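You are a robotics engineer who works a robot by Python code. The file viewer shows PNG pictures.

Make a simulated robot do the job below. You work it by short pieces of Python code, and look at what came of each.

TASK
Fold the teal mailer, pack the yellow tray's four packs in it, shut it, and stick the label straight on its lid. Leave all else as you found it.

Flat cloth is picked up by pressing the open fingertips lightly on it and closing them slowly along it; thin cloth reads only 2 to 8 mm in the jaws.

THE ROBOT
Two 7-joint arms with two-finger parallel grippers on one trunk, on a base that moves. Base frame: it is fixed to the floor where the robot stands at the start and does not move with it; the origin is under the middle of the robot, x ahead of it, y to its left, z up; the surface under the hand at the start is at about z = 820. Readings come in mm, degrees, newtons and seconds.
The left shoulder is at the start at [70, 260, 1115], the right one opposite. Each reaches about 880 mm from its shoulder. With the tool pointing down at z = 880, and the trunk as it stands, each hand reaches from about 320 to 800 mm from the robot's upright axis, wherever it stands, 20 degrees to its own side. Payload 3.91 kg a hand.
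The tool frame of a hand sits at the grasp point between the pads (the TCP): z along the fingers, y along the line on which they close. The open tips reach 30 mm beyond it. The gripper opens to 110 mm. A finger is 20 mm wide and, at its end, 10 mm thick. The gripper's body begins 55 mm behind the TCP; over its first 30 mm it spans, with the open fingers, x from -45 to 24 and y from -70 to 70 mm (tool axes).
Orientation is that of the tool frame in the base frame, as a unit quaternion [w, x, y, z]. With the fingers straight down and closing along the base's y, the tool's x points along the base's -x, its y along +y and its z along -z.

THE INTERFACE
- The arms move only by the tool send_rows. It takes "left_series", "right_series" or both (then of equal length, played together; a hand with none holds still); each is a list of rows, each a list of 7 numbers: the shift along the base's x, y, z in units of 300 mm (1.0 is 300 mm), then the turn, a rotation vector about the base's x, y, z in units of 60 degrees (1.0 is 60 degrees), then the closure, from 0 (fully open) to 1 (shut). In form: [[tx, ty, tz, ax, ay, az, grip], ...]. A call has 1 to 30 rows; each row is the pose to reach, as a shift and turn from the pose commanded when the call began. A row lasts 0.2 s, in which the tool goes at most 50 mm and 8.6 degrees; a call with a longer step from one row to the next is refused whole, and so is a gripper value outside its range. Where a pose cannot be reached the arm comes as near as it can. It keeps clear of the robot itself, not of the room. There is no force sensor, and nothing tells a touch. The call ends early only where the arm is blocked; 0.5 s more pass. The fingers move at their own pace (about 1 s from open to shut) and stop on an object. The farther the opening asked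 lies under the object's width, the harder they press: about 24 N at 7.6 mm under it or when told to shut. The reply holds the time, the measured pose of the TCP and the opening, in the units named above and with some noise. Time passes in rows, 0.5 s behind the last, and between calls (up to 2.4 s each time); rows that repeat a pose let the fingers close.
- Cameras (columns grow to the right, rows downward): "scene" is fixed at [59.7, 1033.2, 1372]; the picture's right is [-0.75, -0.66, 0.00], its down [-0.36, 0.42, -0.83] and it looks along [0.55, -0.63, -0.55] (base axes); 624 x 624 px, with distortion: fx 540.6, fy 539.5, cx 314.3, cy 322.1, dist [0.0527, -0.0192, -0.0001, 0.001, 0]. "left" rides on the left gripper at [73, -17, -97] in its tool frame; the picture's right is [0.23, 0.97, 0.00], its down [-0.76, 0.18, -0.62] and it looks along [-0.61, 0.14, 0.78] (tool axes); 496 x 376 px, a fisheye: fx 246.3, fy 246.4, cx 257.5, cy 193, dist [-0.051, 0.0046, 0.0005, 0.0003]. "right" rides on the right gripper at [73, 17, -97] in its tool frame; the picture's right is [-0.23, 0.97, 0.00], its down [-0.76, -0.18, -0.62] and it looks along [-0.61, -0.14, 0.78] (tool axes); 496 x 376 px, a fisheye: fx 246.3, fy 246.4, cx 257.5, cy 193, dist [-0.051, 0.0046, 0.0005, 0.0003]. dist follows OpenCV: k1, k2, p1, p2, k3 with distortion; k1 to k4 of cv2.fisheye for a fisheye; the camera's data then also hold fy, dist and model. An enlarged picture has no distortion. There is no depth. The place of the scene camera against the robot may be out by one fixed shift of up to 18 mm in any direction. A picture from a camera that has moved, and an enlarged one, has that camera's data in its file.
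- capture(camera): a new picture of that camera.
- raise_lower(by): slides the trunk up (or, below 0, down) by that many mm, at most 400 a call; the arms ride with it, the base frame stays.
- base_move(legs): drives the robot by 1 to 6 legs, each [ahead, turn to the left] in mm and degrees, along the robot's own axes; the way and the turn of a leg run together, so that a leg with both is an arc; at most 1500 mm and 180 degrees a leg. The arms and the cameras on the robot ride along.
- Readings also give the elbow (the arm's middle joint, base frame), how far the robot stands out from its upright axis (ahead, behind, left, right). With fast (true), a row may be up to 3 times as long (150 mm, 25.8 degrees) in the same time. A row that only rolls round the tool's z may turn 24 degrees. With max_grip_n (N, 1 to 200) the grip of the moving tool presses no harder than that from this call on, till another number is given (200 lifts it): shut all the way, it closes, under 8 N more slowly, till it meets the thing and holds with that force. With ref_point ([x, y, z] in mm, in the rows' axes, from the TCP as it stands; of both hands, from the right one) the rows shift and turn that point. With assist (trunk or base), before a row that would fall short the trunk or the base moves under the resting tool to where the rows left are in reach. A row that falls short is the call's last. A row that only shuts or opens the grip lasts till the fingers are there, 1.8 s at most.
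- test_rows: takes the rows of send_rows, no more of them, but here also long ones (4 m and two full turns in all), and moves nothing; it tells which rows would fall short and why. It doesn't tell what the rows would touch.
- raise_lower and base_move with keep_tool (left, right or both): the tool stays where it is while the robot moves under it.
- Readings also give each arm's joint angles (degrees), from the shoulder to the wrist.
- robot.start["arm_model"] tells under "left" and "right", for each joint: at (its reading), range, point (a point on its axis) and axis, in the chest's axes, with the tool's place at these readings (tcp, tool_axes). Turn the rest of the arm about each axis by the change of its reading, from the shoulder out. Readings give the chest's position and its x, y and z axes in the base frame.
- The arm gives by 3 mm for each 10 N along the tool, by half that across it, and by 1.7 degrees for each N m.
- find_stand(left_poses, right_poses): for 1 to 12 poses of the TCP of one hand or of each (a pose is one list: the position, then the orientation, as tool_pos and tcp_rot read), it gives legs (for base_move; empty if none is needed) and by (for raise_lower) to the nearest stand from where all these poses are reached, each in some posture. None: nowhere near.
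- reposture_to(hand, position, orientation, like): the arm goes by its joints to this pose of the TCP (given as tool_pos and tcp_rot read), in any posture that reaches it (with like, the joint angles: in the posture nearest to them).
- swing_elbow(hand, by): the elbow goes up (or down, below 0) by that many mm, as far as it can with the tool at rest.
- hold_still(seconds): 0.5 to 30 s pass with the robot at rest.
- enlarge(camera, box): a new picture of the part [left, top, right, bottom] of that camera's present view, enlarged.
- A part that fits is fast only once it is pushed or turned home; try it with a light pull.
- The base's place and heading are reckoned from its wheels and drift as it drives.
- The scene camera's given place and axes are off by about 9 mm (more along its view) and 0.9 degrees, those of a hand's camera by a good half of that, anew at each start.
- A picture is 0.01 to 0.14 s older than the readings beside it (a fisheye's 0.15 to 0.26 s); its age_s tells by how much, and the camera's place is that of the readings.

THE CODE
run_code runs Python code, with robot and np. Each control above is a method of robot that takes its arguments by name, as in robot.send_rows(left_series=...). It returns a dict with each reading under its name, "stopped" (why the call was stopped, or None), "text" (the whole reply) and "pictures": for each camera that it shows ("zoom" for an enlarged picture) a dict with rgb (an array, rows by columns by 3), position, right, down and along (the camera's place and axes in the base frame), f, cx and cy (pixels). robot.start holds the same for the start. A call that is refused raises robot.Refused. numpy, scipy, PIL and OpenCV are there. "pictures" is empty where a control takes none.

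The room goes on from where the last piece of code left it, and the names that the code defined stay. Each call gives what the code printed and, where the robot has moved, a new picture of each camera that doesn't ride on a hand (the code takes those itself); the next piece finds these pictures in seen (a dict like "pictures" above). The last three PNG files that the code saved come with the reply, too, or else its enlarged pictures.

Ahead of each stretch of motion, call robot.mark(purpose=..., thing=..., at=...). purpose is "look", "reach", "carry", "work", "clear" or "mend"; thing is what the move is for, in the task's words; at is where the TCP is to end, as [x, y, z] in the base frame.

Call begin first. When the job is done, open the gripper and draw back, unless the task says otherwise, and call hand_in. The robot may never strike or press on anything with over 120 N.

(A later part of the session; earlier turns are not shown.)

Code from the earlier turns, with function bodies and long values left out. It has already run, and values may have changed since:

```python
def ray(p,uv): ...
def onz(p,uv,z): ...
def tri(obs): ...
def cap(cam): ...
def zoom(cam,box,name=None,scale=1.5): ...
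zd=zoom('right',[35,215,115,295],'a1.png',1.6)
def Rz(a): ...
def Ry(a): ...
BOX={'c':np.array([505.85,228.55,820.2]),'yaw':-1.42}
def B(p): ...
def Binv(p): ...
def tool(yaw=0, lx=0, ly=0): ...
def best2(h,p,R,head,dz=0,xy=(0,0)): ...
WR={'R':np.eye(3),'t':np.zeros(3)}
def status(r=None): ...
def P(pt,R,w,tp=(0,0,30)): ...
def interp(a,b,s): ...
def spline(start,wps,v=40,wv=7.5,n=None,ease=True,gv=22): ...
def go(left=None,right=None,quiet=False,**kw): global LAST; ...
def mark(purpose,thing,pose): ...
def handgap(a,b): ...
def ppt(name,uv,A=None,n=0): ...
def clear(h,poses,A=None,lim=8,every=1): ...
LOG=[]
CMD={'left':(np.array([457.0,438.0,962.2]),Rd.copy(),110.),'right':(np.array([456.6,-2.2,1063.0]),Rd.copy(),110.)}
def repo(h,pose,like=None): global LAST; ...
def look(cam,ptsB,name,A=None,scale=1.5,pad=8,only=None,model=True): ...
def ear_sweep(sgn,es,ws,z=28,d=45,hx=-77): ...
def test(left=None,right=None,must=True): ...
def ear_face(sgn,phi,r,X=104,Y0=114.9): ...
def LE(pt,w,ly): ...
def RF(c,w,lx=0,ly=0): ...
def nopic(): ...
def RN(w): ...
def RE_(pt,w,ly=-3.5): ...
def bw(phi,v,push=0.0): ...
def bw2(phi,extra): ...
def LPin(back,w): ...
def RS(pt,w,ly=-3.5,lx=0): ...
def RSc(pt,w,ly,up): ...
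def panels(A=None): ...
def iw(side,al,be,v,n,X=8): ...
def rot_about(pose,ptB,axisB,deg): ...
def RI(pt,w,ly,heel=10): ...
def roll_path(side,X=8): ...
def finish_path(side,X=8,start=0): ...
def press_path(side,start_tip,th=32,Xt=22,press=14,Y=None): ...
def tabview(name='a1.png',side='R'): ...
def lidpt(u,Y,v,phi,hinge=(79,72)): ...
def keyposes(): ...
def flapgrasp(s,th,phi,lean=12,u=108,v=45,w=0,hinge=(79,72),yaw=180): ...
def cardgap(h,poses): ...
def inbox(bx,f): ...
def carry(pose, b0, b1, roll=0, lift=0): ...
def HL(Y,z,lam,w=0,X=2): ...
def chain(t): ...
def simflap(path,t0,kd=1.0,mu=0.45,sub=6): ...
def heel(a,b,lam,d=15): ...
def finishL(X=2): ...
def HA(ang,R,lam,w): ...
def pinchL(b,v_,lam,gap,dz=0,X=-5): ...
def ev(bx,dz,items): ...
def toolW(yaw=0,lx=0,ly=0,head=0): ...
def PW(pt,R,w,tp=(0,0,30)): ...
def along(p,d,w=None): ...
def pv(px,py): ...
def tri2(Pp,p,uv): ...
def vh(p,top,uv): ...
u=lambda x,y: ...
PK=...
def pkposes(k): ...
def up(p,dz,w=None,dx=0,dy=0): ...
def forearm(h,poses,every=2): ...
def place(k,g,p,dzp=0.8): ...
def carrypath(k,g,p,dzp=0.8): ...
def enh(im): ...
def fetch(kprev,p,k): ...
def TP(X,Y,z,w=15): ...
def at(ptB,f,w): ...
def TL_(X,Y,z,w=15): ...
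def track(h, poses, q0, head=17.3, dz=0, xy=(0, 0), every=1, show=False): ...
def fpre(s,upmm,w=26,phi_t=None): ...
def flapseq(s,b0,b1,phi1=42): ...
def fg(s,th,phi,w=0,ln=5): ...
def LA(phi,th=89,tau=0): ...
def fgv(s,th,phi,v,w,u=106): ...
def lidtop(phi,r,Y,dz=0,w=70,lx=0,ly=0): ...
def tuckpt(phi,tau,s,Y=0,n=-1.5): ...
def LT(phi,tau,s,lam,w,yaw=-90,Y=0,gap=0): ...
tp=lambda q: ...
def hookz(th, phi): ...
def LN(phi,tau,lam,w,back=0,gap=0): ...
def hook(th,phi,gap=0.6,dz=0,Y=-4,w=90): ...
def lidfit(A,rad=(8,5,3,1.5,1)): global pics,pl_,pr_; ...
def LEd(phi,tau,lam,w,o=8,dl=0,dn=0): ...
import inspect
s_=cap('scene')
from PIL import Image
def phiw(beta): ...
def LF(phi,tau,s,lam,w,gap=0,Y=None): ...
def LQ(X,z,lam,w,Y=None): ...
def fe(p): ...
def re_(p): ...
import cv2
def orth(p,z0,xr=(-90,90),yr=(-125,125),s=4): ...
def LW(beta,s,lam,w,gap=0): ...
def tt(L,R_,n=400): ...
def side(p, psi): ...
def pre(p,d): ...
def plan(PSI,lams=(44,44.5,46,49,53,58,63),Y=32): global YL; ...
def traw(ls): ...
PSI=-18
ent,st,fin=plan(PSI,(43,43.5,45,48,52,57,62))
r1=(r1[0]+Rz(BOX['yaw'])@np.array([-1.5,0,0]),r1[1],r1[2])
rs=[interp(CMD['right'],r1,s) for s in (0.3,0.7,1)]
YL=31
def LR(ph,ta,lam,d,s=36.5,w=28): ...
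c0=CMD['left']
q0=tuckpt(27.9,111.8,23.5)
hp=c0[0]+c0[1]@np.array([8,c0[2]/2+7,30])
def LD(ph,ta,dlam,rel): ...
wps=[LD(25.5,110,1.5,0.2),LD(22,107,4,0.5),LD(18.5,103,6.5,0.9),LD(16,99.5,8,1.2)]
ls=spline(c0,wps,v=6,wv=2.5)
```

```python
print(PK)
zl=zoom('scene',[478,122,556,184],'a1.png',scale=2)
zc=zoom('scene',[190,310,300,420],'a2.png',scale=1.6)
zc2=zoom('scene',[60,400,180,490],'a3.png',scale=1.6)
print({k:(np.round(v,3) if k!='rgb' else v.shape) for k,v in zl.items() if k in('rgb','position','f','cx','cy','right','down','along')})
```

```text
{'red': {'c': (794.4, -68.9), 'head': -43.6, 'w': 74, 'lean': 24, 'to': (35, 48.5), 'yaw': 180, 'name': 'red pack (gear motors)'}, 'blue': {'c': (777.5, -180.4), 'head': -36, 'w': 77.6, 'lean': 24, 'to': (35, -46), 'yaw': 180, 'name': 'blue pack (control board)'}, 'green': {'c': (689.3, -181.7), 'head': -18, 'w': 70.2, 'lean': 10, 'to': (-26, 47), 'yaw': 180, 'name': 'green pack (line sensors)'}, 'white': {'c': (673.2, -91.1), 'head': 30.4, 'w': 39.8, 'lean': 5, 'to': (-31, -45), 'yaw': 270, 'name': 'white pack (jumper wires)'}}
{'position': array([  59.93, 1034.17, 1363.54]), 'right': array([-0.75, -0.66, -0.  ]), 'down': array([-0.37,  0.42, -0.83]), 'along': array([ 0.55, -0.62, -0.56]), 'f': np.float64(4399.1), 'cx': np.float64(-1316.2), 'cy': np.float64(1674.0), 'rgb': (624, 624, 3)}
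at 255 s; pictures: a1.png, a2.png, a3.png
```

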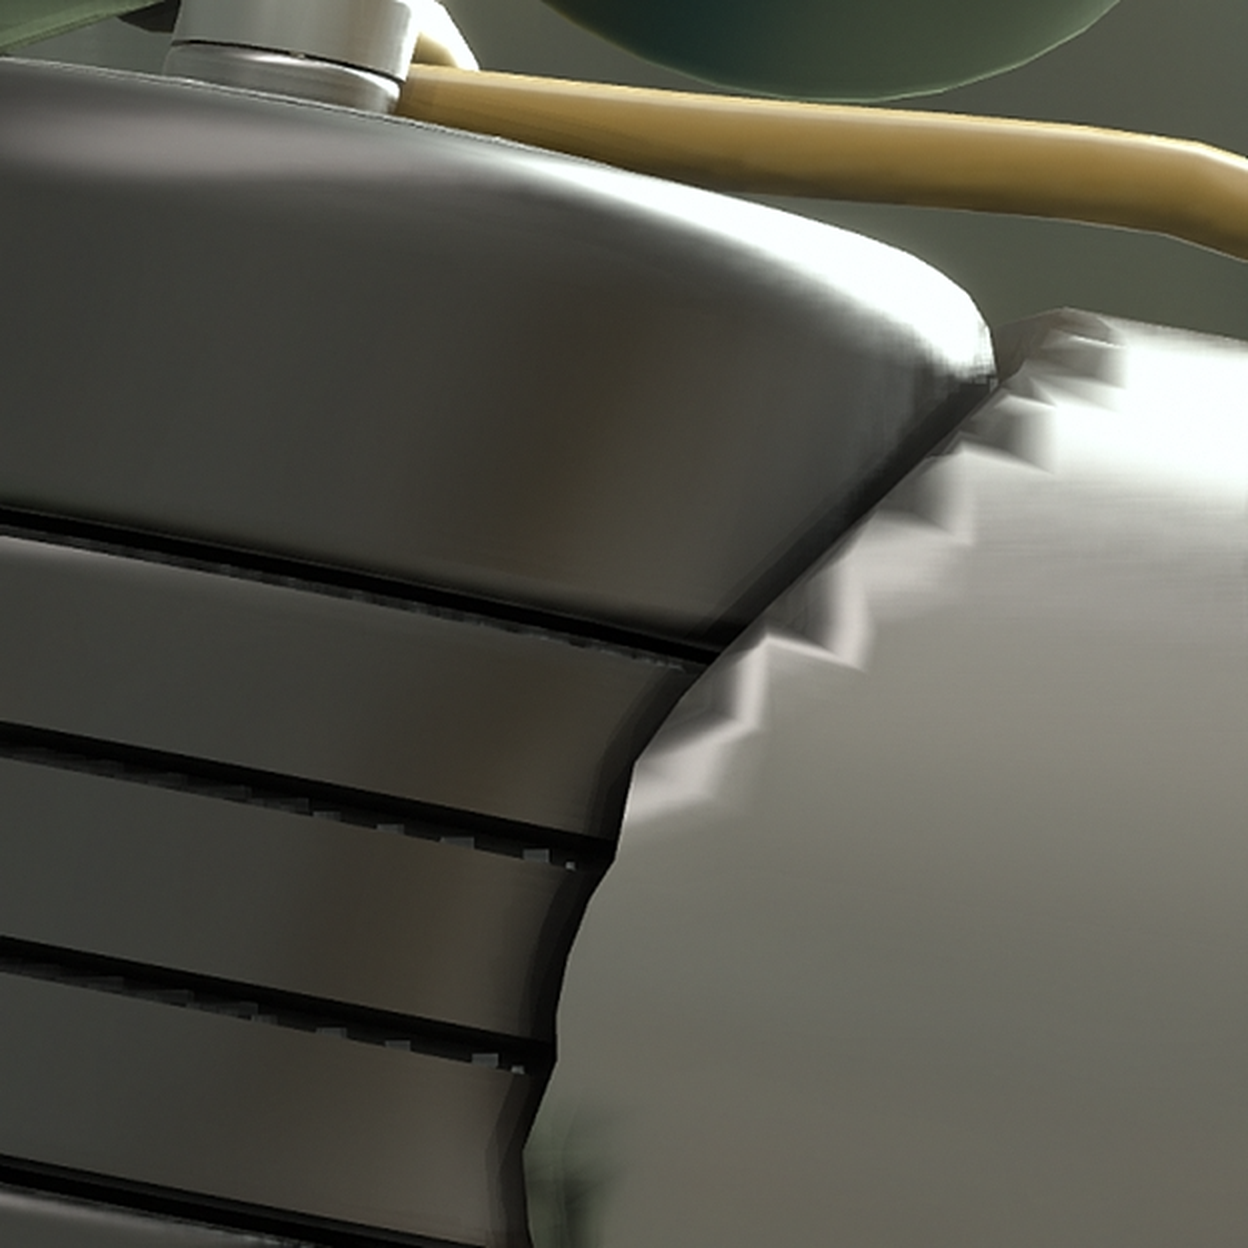

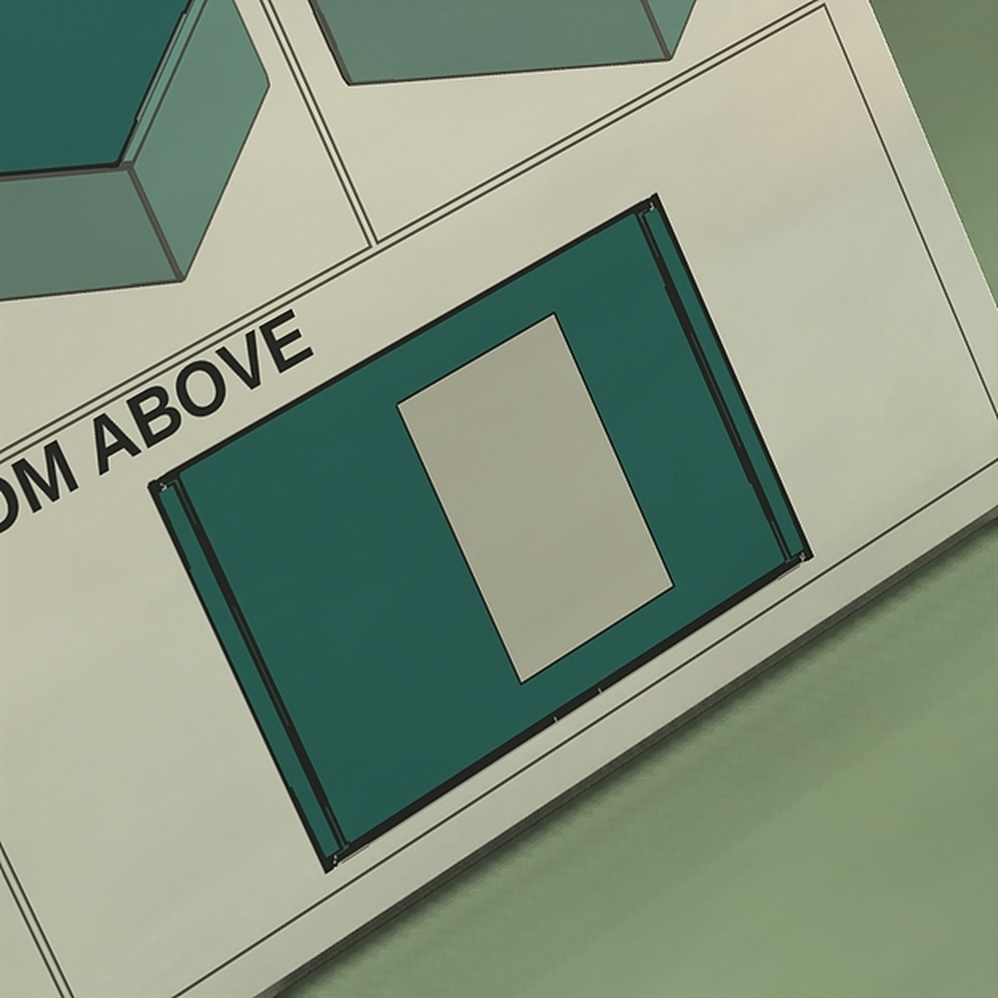

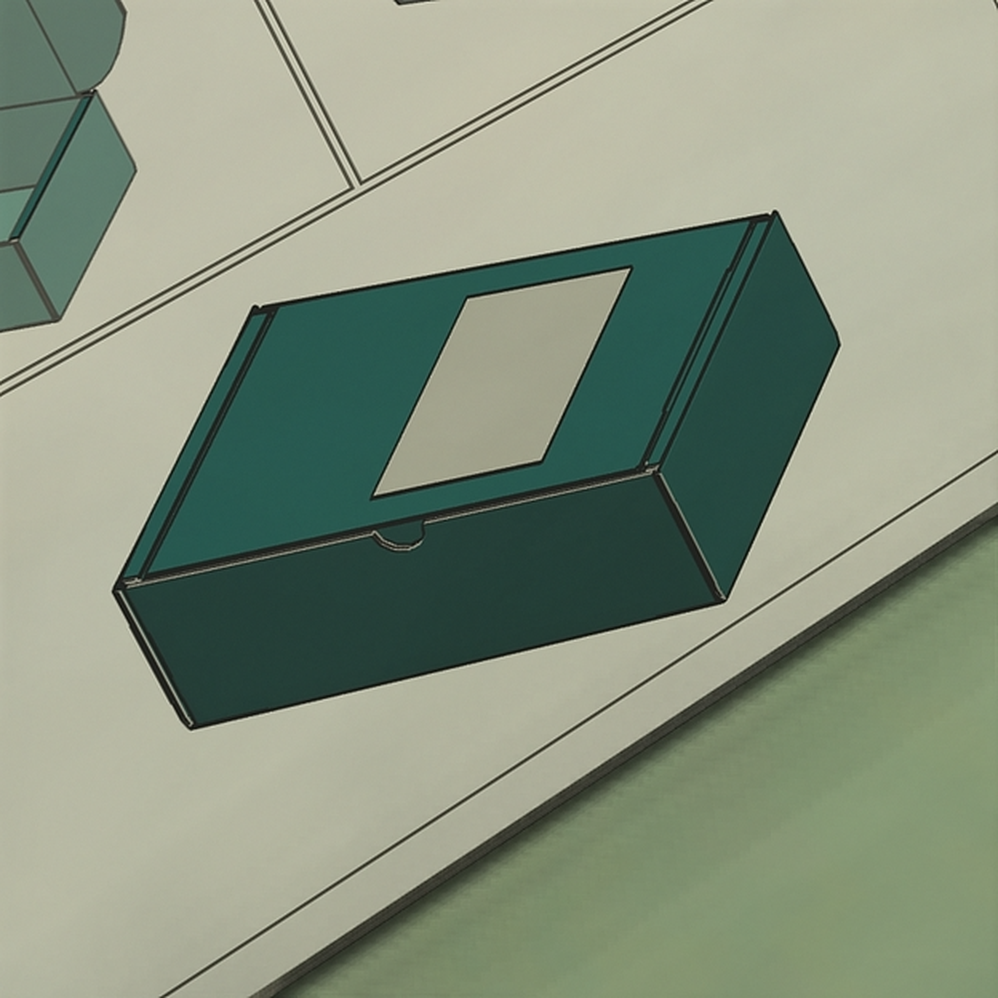

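```python
HG=tuple(ppt('Bk',(0,71))[[0,2]])
c0=CMD['left']
def LP(X,Y,z,lam,psi=0,w=0):
    R_=tool(-90,-lam,0)@Ry(psi); return P([X,Y,z],R_,w,(8*(psi<-1),-w/2-7,30))
def LPl(ph,r,lam,dz=0,Y=8):
    q=lidpt(r,Y,-1.5,ph,HG); return LP(q[0],Y,q[2]+dz,lam)
w1=(c0[0]+Rz(BOX['yaw'])@np.array([-11,0,5]),c0[1],24)
wps=[w1,LP(-92,36,92,46,-14,8),LP(-80,24,120,37,-7,0),LP(-58,12,128,30,0,0),LPl(16,134,28,4)]
la=spline(c0,wps,v=16,wv=5)
lb=[LPl(12,134,27),LPl(8,134,26),LPl(4.5,134,25),LPl(1.5,134,25),LPl(0,134,25,-2),LPl(0,134,25,-3.5),LPl(0,134,25,-3.5)]
ls=la+lb
print(len(ls)); 
for ph in (15,18): clear('left',la,LA(ph,88.5,97),lim=8)
print(min(handgap(l,CMD['right']) for l in ls))
test(ls)
mark('work','mailer lid',ls[-1])
go(ls)
lidfit({**LA(0,88.5,88),'F':90},rad=(6,4,3,1.5,1))
```

```text
17
left near: {('f+', 'Tuck'): (2.8, 0), ('f-', 'Lid'): (4.2, 9)}
left near: {('f+', 'Tuck'): (2.4, 0), ('f-', 'Lid'): (-1.3, 9), ('f-', 'Tuck'): (3.9, 9), ('f+', 'Lid'): (4.2, 9)}
38.04008647887814
TEST: every row is in reach
left tipB [-51.    8.5  75. ] meas-cmd [-1.7  0.6  1.6] [-0.2 -0.1  0.1] w 0.2 q [ 113    3 -110  109  -68   -9   97]
right tipB [99.9  2.2 20.5] meas-cmd [2.4 1.2 0. ] [ 0.  0. -0.] w 89.9 q [ 102  -13 -126   46  -64   23  -18]
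t 258.3 stopped None chest [-0.1, -0.1, 1113.7]
fit {'x': -3.18, 'y': 1.45, 'yaw': 0.75, 'F': 91.54, 'Bk': 89.18, 'Lid': 92.48, 'Tuck': 98.27} n 184 med 0.16 {'F': (102, 0.2), 'SL': (47, 0.1), 'SR': (35, 0.1)}
phi -1.6601846572108485 hinge [76.   0.  72.5] tuck tip [-58.7   0.    4.2]
pad edge [-47.6   7.7  75.1] s,n -2.9 23.1
pad edge [-47.8   7.7  75. ] s,n -2.8 22.9
at 258 s; pictures: scene, a3.png, a1.png
```

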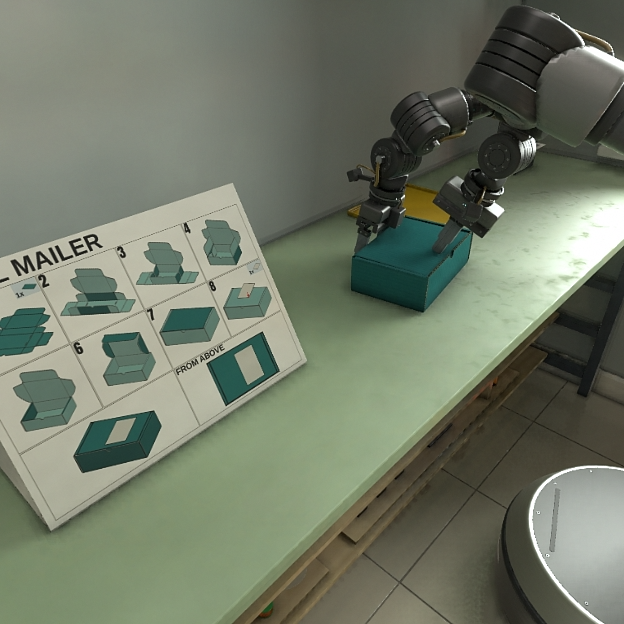

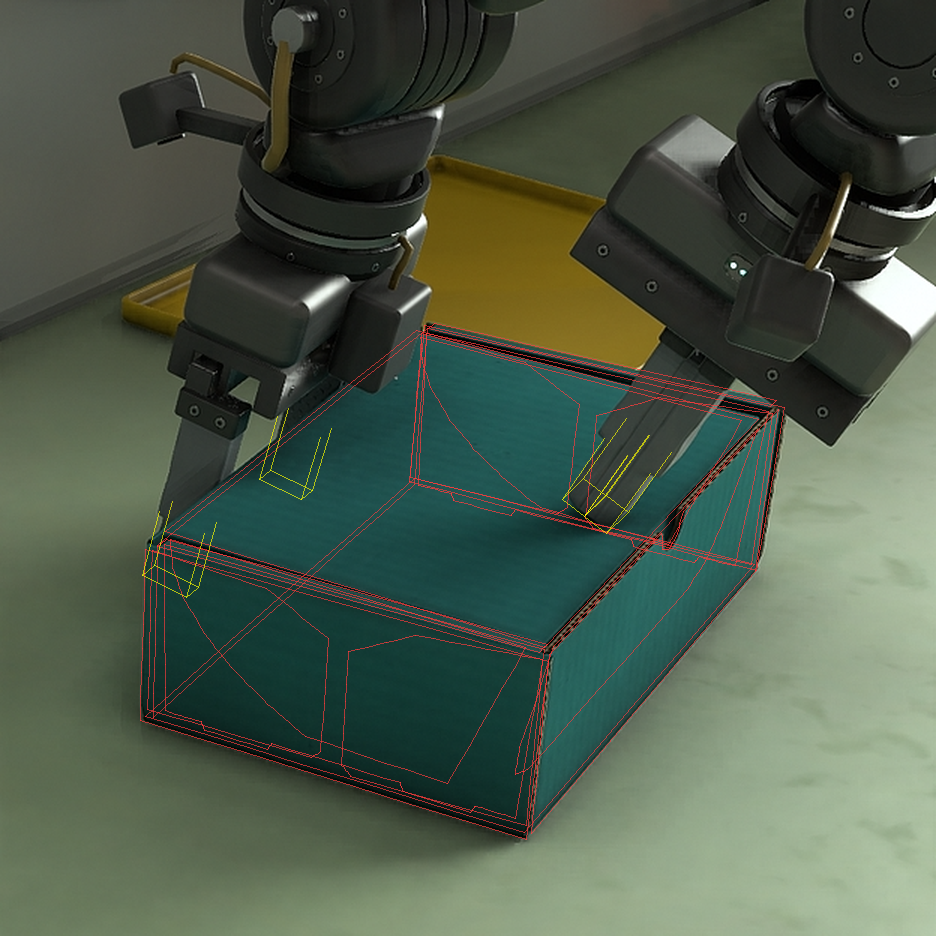

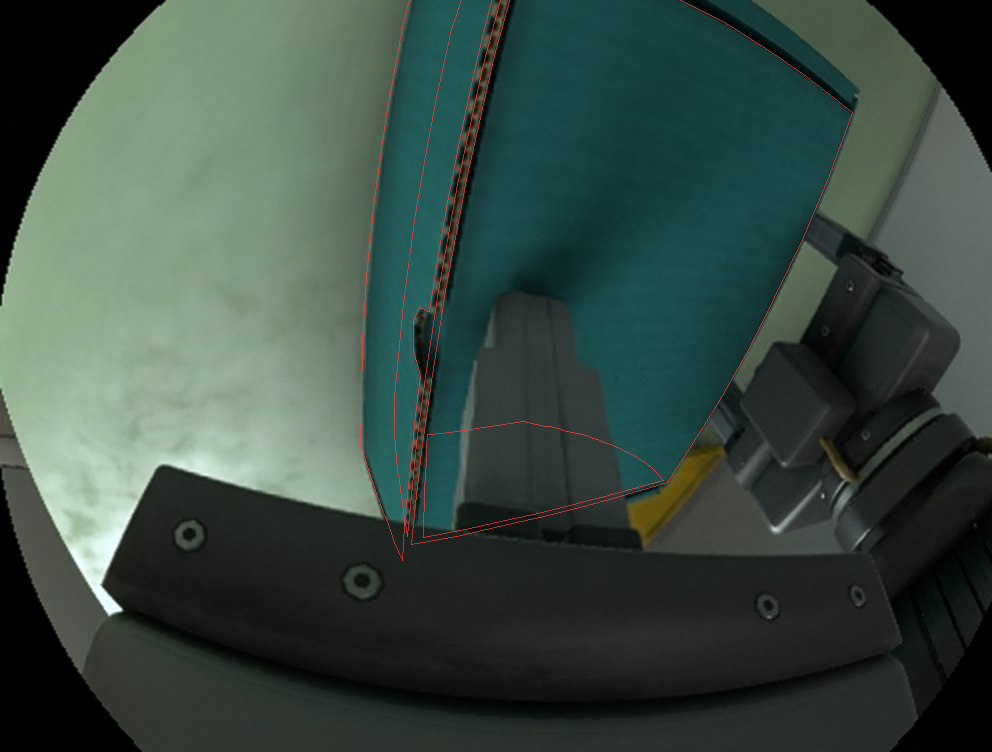

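```python
pn=panels(); 
for k in ('SL','SR','F','Bk'):
    (O,U,V,N),poly=pn[k]; print(k,np.array([O+U*a+V*b for a,b in poly]).min(0).round(1),np.array([O+U*a+V*b for a,b in poly]).max(0).round(1))
src=np.float32([(149,485),(657,194),(813,556),(327,872)]); dst=np.float32([(76.5,119),(76.5,-119),(-76,-119),(-76,119)])
H=cv2.getPerspectiveTransform(src,dst)
print(cv2.perspectiveTransform(np.float32([[(397,404),(555,312),(674,587),(521,684),(556,719),(600,690)]]),H).round(1))
p0=robot.start['pictures']['scene']
Image.fromarray(p0['rgb'][120:185,475:555]).resize((960,780),Image.LANCZOS).save('a1.png')
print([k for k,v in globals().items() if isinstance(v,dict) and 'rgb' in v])
```

```text
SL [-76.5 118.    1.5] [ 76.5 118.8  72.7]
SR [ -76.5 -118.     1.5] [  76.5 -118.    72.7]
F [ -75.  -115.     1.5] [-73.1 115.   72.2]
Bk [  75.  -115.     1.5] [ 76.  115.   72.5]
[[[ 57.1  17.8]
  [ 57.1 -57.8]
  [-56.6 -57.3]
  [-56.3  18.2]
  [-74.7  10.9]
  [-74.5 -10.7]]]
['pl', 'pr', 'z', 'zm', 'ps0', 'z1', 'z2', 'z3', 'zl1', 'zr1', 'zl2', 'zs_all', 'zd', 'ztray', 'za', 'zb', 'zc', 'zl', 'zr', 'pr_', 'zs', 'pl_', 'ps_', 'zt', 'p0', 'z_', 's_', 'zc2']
at 258 s; pictures: a1.png
```

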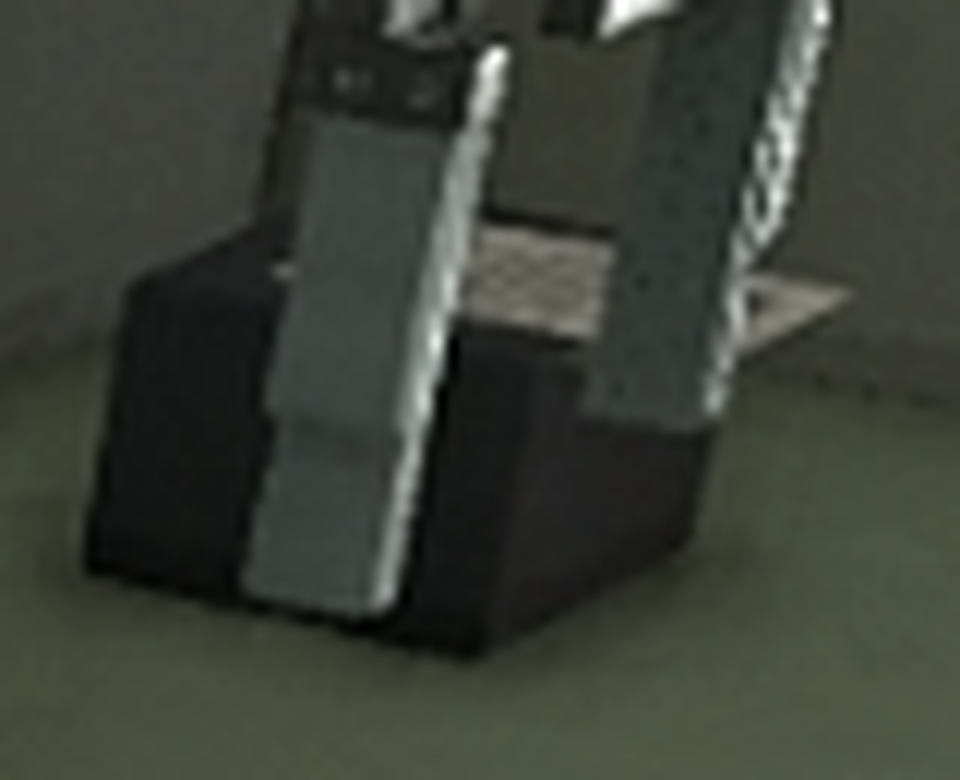

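```python
print(zd['position'],zd['f'],zd['cx'],zd['cy'], cap('scene')['position'])
Image.fromarray(zd['rgb']).resize((1248,1248),Image.LANCZOS).save('a1.png')
Image.fromarray(s_['rgb'][120:185,475:555]).resize((960,780),Image.LANCZOS).save('a2.png')
```

```text
[ 390.58    9.19 1156.03] 553.3 866.4 20.6 [  59.93 1034.17 1363.54]
at 258 s; pictures: a1.png, a2.png
```

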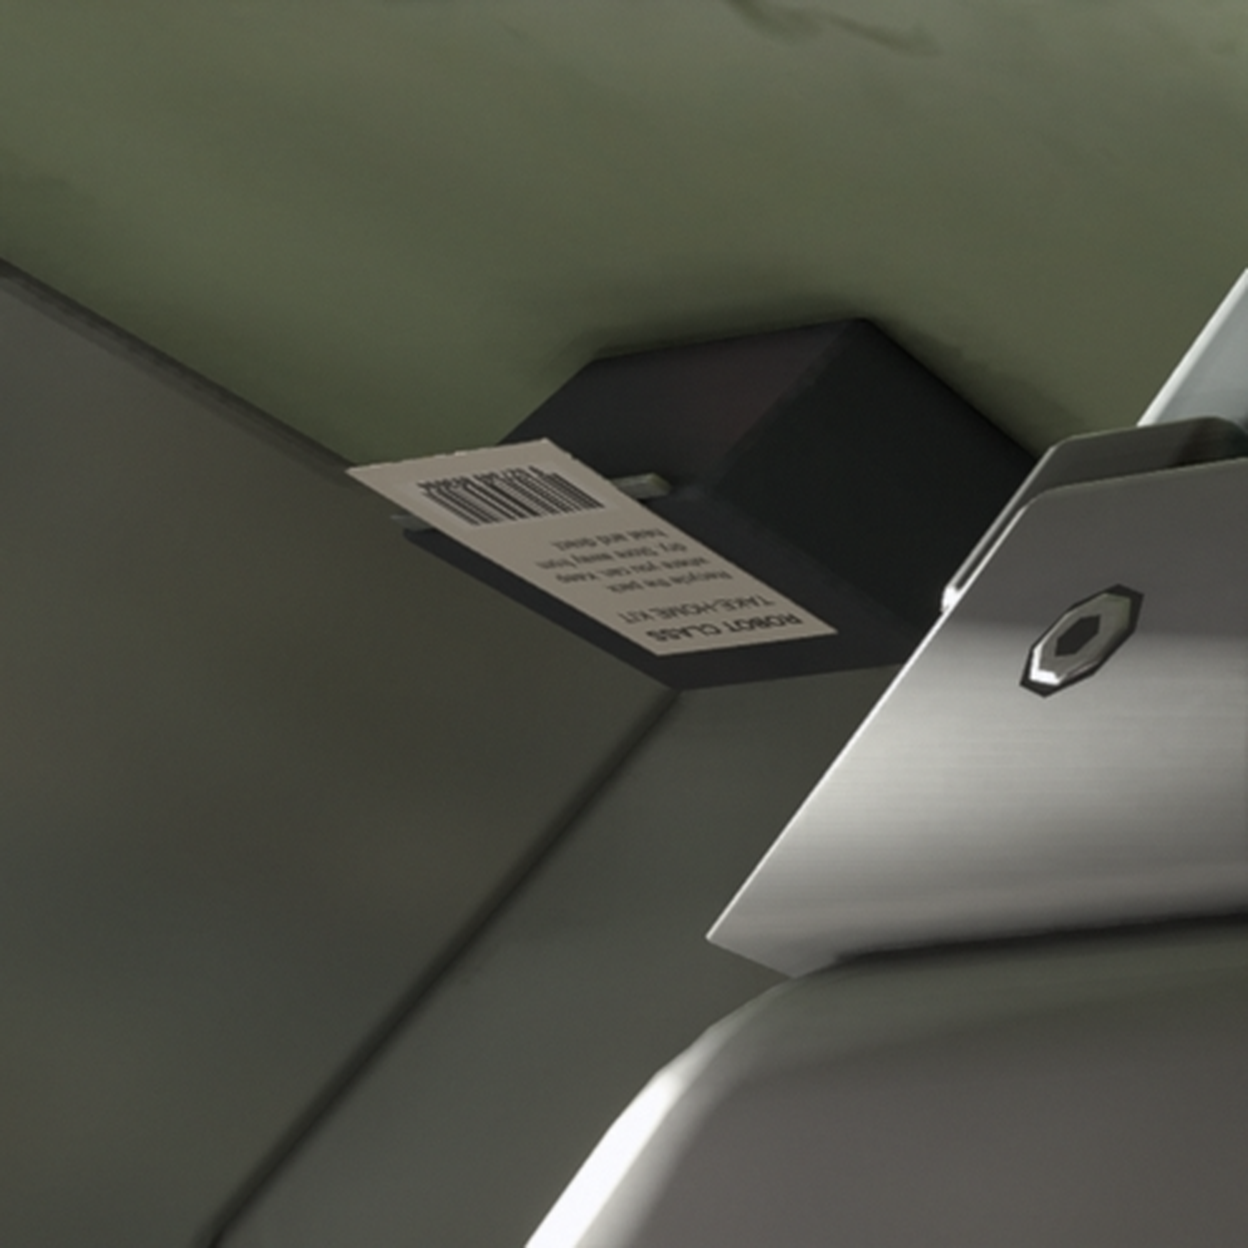

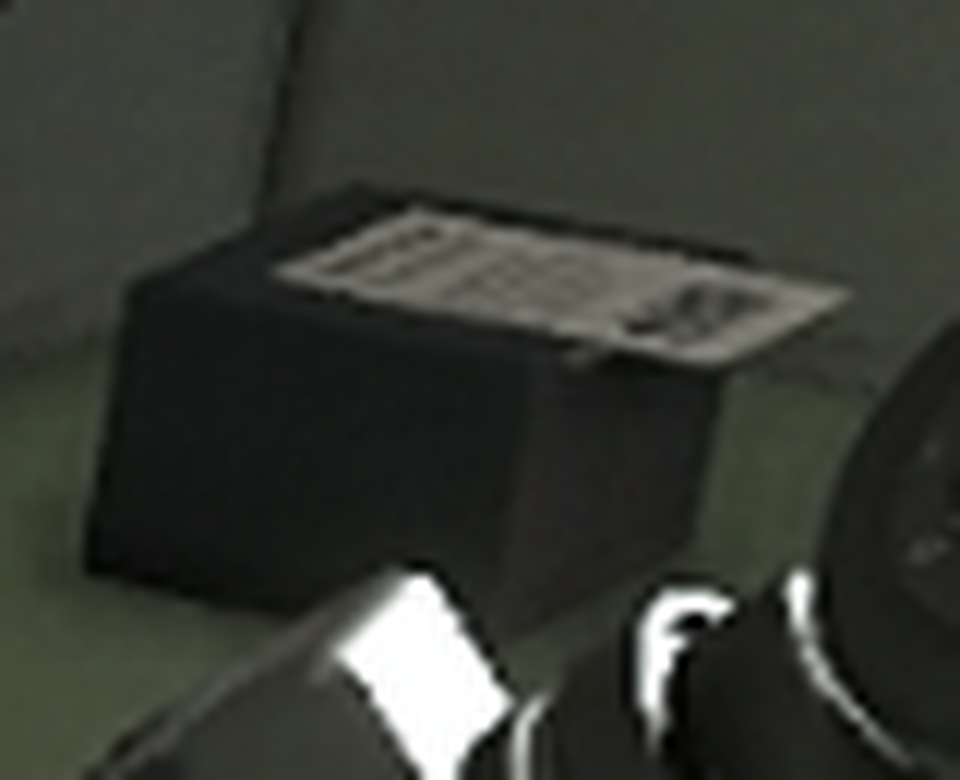

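```python
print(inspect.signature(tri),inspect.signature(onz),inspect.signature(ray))
A_=[(347,471),(546,439),(837,633),(659,655)]; B_=[(853,292),(722,367),(272,270),(415,207)]
def tri2(obs):
    M=np.zeros((3,3)); b=np.zeros(3); rs=[]
    for p,uv in obs:
        d=np.asarray(ray(p,uv)); d=d[-1] if d.ndim>1 else d; d=d/np.linalg.norm(d); Q=np.eye(3)-np.outer(d,d); M+=Q; b+=Q@p['position']; rs.append((Q,p['position']))
    x=np.linalg.solve(M,b); return x,[round(float(np.linalg.norm(Q@(x-o))),1) for Q,o in rs]
print(ray(zd,(100,100)))
LC=[]
for a,b in zip(A_,B_):
    x,e=tri2([(zd,(a[0]/2-.25,a[1]/2-.25)),(s_,(475+b[0]/12-.5,120+b[1]/12-.5))]); print(x.round(1),e); LC.append(x)
LC=np.array(LC); print([round(np.linalg.norm(LC[i]-LC[(i+1)%4]),1) for i in range(4)])
for a in [(862,320),(597,358)]: print('foot',onz(zd,(a[0]/2,a[1]/2),820.2).round(1))
for b in [(85,572),(480,657),(695,540)]: print('foot scene',onz(s_,(475+b[0]/12-.5,120+b[1]/12-.5),820.2).round(1))
for z in (885,890,895,900): print(z,[onz(zd,(a[0]/2,a[1]/2),z)[:2].round(0).tolist() for a in A_+[(712,490),(402,535)]])
```

```text
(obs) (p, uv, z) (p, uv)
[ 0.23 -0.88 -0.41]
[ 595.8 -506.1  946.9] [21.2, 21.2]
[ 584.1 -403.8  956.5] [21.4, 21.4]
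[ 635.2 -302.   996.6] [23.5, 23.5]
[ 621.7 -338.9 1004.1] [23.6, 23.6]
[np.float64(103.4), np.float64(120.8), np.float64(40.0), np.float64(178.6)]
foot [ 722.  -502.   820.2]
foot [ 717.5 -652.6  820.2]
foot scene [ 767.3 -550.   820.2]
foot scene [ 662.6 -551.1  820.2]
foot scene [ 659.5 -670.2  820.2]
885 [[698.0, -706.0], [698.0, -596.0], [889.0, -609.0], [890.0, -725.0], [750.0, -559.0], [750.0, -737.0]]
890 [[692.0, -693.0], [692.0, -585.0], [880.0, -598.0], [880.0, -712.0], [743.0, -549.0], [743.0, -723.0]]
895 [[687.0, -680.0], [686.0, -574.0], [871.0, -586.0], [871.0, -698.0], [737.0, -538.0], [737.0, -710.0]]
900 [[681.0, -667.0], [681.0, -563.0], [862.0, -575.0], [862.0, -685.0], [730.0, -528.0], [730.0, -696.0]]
at 258 s; pictures: none, as the robot has not moved
```

```python
sp=lambda b:(475+b[0]/12-.5,120+b[1]/12-.5)
for z in (880,885,890,895,900):
    LC=np.array([onz(s_,sp(b),z) for b in B_]); print(z,LC[:,:2].round(0).tolist(),[round(float(np.linalg.norm(LC[i]-LC[(i+1)%4])),1) for i in range(4)],'top corners',[onz(s_,sp(b),z)[:2].round(0).tolist() for b in ((130,285),(535,350),(355,180))])
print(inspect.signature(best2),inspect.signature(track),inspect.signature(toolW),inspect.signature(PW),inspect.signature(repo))
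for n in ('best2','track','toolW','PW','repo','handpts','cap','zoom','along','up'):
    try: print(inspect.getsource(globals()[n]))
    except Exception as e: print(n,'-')
print(robot.start['arm_model']['right']['range'])
```

```text
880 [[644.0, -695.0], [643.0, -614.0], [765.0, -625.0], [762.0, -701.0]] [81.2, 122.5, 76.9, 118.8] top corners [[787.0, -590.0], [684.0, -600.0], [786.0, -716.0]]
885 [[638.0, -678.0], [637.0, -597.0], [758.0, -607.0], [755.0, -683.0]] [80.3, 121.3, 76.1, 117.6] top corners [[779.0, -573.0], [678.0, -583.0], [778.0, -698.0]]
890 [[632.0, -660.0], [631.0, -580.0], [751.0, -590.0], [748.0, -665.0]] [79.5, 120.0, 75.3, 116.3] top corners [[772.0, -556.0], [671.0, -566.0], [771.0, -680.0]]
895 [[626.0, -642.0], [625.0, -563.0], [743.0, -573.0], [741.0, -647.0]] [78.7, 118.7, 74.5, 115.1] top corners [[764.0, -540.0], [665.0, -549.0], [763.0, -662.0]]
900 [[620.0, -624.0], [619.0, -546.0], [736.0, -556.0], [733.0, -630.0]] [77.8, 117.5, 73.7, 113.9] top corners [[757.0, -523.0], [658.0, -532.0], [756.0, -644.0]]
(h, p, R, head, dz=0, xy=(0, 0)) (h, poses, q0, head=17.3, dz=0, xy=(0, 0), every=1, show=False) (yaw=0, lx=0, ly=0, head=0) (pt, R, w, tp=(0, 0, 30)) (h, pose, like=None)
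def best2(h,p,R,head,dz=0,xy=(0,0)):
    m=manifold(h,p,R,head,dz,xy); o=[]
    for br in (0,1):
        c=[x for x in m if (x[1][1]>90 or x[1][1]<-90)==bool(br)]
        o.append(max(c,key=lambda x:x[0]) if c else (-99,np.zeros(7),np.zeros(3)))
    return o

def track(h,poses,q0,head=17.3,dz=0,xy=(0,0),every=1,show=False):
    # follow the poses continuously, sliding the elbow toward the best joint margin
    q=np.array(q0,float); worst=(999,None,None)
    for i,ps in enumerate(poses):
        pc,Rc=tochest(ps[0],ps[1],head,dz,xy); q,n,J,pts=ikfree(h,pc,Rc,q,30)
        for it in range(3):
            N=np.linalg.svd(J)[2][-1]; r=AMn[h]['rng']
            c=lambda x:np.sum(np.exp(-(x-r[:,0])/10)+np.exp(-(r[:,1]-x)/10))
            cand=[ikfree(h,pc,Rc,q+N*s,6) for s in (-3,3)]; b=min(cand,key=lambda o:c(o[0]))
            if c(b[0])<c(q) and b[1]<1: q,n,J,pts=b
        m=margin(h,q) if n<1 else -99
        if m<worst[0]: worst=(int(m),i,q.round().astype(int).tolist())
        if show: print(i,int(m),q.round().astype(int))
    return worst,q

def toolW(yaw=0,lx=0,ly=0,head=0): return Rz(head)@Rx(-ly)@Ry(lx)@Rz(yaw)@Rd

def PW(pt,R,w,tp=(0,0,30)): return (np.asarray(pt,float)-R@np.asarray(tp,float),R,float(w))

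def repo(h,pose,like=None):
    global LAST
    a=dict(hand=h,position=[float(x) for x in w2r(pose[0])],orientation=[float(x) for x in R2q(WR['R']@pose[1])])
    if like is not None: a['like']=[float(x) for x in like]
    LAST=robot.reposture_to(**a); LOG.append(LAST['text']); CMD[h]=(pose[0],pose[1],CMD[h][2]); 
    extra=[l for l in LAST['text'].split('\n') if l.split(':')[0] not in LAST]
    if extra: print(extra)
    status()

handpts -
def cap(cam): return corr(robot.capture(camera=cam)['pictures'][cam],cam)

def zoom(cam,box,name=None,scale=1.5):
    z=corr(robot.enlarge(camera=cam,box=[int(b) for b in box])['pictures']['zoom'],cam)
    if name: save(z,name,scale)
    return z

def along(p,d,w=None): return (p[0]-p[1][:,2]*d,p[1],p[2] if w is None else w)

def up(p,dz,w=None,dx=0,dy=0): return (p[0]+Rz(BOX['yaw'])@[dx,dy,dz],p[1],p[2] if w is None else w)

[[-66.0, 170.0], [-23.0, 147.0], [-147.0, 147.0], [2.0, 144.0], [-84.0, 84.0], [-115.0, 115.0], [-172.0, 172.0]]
at 258 s; pictures: none, as the robot has not moved
```

```python
def Hz(head,pitch,ysign=1):
    # level hand: fingers toward heading `head`, pitched down, jaws closing up-down
    R0=np.array([[0,0,1],[ysign,0,0],[0,ysign,0]],float)
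    return Rz(head)@Ry(pitch)@R0
print(Hz(0,10).round(2),np.linalg.det(Hz(0,10)))
for g in (-30,-15,0,15,30):
    for ys in (1,-1):
        a=PW([645,-603,895],Hz(g,0,ys),20); b=PW(B([-42,-20,85]),Hz(8.7+g,6,ys),0)
        oa=best2('right',a[0],a[1],17.3); ob=best2('right',b[0],b[1],17.3)
        print(g,ys,'pick',[(int(o[0]),o[1].round().astype(int).tolist(),np.round(o[2]).astype(int).tolist()) for o in oa if o[0]>-99],'\n      place',[(int(o[0]),o[1].round().astype(int).tolist(),np.round(o[2]).astype(int).tolist()) for o in ob if o[0]>-99])
```

```text
[[ 0.    0.17  0.98]
 [ 1.    0.    0.  ]
 [ 0.    0.98 -0.17]] 1.0000000000000002
-30 1 pick [(38, [-27, 50, 18, 106, 35, -35, 132], [157, -535, 892]), (3, [166, 94, 138, 102, 72, -51, 158], [267, -584, 1063])] 
      place [(-14, [18, -38, -49, 80, 95, 5, 60], [173, 43, 851]), (-69, [-134, -92, -95, 93, -29, 34, 8], [65, 142, 1086])]
-30 -1 pick [(38, [-27, 50, 18, 106, 36, -35, -48], [157, -535, 892]), (3, [166, 94, 138, 102, 72, -51, -22], [267, -584, 1063])] 
      place [(-14, [18, -38, -49, 81, 95, 6, -120], [173, 43, 850]), (-69, [-134, -92, -95, 93, -29, 34, -172], [65, 142, 1086])]
-15 1 pick [(43, [1, 22, 66, 101, -38, -21, 115], [212, -383, 775]), (6, [153, 139, -141, 102, 2, -16, 138], [125, -511, 863])] 
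      place [(-5, [12, -29, -55, 100, 85, -5, 49], [165, -8, 806]), (-67, [39, -91, 82, 106, -34, 11, 11], [51, 140, 1097])]
-15 -1 pick [(43, [1, 22, 66, 101, -38, -21, -65], [213, -383, 775]), (18, [66, 93, -128, 98, 65, -33, -6], [251, -592, 1097])] 
      place [(-5, [12, -29, -55, 100, 85, -5, -131], [165, -9, 806]), (-67, [39, -91, 82, 106, -34, 11, -169], [51, 140, 1097])]
0 1 pick [(42, [-14, 36, 60, 92, -38, -1, 129], [163, -475, 828]), (11, [147, 134, -135, 94, -9, 4, 145], [122, -537, 896])] 
      place [(3, [10, -20, -56, 114, 76, -19, 45], [172, -61, 775]), (-67, [-114, -90, -68, 116, -41, -12, 18], [53, 140, 1092])]
0 -1 pick [(48, [-17, 37, 57, 92, -33, 1, -48], [153, -486, 837]), (20, [59, 95, -124, 88, 64, -12, 4], [243, -594, 1103])] 
      place [(3, [10, -20, -56, 114, 76, -19, -135], [172, -61, 775]), (-67, [-109, -90, -63, 116, -41, -12, -162], [53, 140, 1092])]
15 1 pick [(39, [-19, 46, 57, 77, -44, 20, 129], [171, -526, 881]), (16, [152, 130, -129, 80, -29, 25, 138], [152, -545, 906])] 
      place [(14, [11, -8, -57, 123, 68, -35, 51], [206, -124, 755]), (-71, [-137, 180, 86, 121, 116, -43, 53], [380, -124, 836])]
15 -1 pick [(44, [-22, 48, 55, 78, -39, 22, -48], [164, -532, 889]), (16, [152, 130, -129, 80, -29, 25, -42], [152, -545, 906])] 
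      place [(14, [12, -8, -57, 123, 68, -35, -129], [209, -125, 755]), (-70, [-137, 180, 86, 120, 117, -43, -127], [382, -123, 838])]
30 1 pick [(41, [-24, 61, 43, 59, -40, 48, 131], [203, -568, 957]), (11, [158, 119, -136, 58, -45, 47, 127], [208, -566, 954])] 
      place [(16, [27, 13, -72, 128, 64, -49, 77], [335, -230, 787]), (-24, [-88, 171, 58, 128, -48, -102, -105], [515, -145, 1109])]
30 -1 pick [(42, [-24, 61, 43, 59, -40, 48, -49], [203, -568, 957]), (11, [158, 119, -136, 58, -45, 47, -53], [208, -566, 954])] 
      place [(16, [28, 13, -72, 128, 64, -49, -103], [335, -230, 787]), (-24, [-88, 171, 58, 128, -48, -102, 76], [515, -145, 1110])]
at 258 s; pictures: none, as the robot has not moved
```

```python
f_=lambda oo:[(int(o[0]),o[1].round().astype(int).tolist(),np.round(o[2]).astype(int).tolist()) for o in oo if o[0]>0]
for dz in (120,180,240):
  for g in (10,20,30):
    a=PW([645,-603,895],Hz(g,2,1),20); b=PW(B([-42,-20,85]),Hz(8.7+g,8,1),0)
    print(dz,g,'pick',f_(best2('right',a[0],a[1],17.3,dz)[:1]),' place',f_(best2('right',b[0],b[1],17.3,dz)[:1]))
  for yaw,lx,ly in ((180,-10,25),(-90,-10,25),(180,0,0),(-90,0,0)):
    l=P([40,-20,74],tool(yaw,lx,ly),0); print('   L',yaw,lx,ly,f_(best2('left',l[0],l[1],17.3,dz)[:1]))
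sc=cap('scene'); print('ladder foot',onz(sc,(583,393),0).round(0),'wall foot',onz(sc,(610,392),0).round(0))
```

```text
120 10 pick [(48, [-16, 41, 46, 66, -35, 25, 119], [174, -497, 968])]  place [(19, [7, -3, -60, 105, 63, -22, 73], [188, -164, 863])]
120 20 pick [(48, [-16, 51, 35, 54, -35, 42, 121], [201, -531, 1013])]  place [(28, [9, 6, -61, 110, 53, -28, 81], [217, -216, 862])]
120 30 pick [(37, [-9, 61, 9, 40, -20, 64, 134], [245, -545, 1052])]  place [(31, [20, 18, -73, 112, 51, -33, 97], [298, -274, 891])]
   L 180 -10 25 [(31, [88, 9, -103, 73, -50, 7, -30], [342, 408, 1214])]
   L -90 -10 25 [(31, [88, 9, -103, 73, -50, 7, 60], [342, 408, 1214])]
   L 180 0 0 [(4, [97, -19, -132, 45, -60, 35, -28], [367, 236, 1256])]
   L -90 0 0 [(4, [97, -19, -132, 45, -60, 35, 62], [367, 236, 1256])]
180 10 pick [(51, [-12, 43, 35, 53, -29, 36, 117], [194, -494, 1029])]  place [(21, [6, -1, -61, 94, 61, -16, 85], [187, -177, 921])]
180 20 pick [(38, [-9, 53, 12, 40, -15, 55, 131], [231, -520, 1068])]  place [(29, [7, 7, -61, 100, 50, -20, 91], [210, -226, 921])]
180 30 pick []  place [(39, [13, 16, -67, 102, 43, -23, 102], [260, -275, 937])]
   L 180 -10 25 [(30, [78, 8, -97, 66, -52, 1, -40], [337, 398, 1213])]
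   L -90 -10 25 [(30, [78, 8, -97, 66, -52, 1, 50], [337, 398, 1213])]
   L 180 0 0 [(1, [90, -21, -140, 40, -52, 36, -25], [366, 224, 1272])]
   L -90 0 0 [(1, [90, -21, -140, 40, -52, 36, 65], [366, 224, 1272])]
240 10 pick [(32, [-4, 46, 7, 35, 0, 52, 136], [236, -485, 1091])]  place [(21, [7, -1, -62, 81, 59, -10, 97], [190, -176, 982])]
240 20 pick []  place [(29, [7, 6, -62, 87, 48, -12, 100], [207, -223, 981])]
240 30 pick []  place [(38, [14, 15, -71, 90, 44, -14, 110], [260, -267, 995])]
   L 180 -10 25 [(28, [71, 5, -94, 56, -50, 0, -49], [330, 379, 1228])]
   L -90 -10 25 [(28, [71, 5, -94, 56, -50, 0, 41], [330, 379, 1228])]
   L 180 0 0 [(0, [71, -23, 144, 4, 52, 55, 71], [342, 245, 1216])]
   L -90 0 0 [(0, [71, -23, 144, 4, 52, 55, 161], [342, 245, 1216])]
ladder foot [ 329. -784.    0.] wall foot [ 257. -855.    0.]
at 258 s; pictures: none, as the robot has not moved
```

```python
print(WR, CMD['left'][0].round(1), CMD['right'][0].round(1))
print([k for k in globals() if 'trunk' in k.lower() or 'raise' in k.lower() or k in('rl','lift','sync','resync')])
mark('clear','teal mailer',up(CMD['left'],165))
LAST=robot.raise_lower(by=165); LOG.append(LAST['text'])
for h in ('left','right'): CMD[h]=up(CMD[h],165)
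status(); print(LAST['text'][:300])
zl=zoom('scene',[478,122,556,184],'a1.png',scale=2)
look('scene',[[-120,-130,0],[100,130,0],[0,-120,130],[-120,130,0]],'a3.png')
```

```text
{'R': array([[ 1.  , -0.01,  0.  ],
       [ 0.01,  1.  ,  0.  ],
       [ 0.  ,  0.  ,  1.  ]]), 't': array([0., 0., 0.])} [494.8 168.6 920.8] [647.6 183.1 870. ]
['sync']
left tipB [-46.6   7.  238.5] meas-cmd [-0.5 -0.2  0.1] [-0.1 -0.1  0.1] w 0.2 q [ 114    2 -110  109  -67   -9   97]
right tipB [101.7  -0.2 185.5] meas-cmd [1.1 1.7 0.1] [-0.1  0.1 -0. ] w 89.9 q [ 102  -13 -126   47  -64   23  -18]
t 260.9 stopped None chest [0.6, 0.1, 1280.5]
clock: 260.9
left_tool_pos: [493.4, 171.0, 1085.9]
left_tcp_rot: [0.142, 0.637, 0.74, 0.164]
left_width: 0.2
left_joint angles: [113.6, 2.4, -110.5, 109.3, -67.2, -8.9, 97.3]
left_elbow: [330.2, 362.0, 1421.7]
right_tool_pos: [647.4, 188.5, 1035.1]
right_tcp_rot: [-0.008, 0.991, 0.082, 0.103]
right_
at 261 s; pictures: scene, a1.png, a3.png
```

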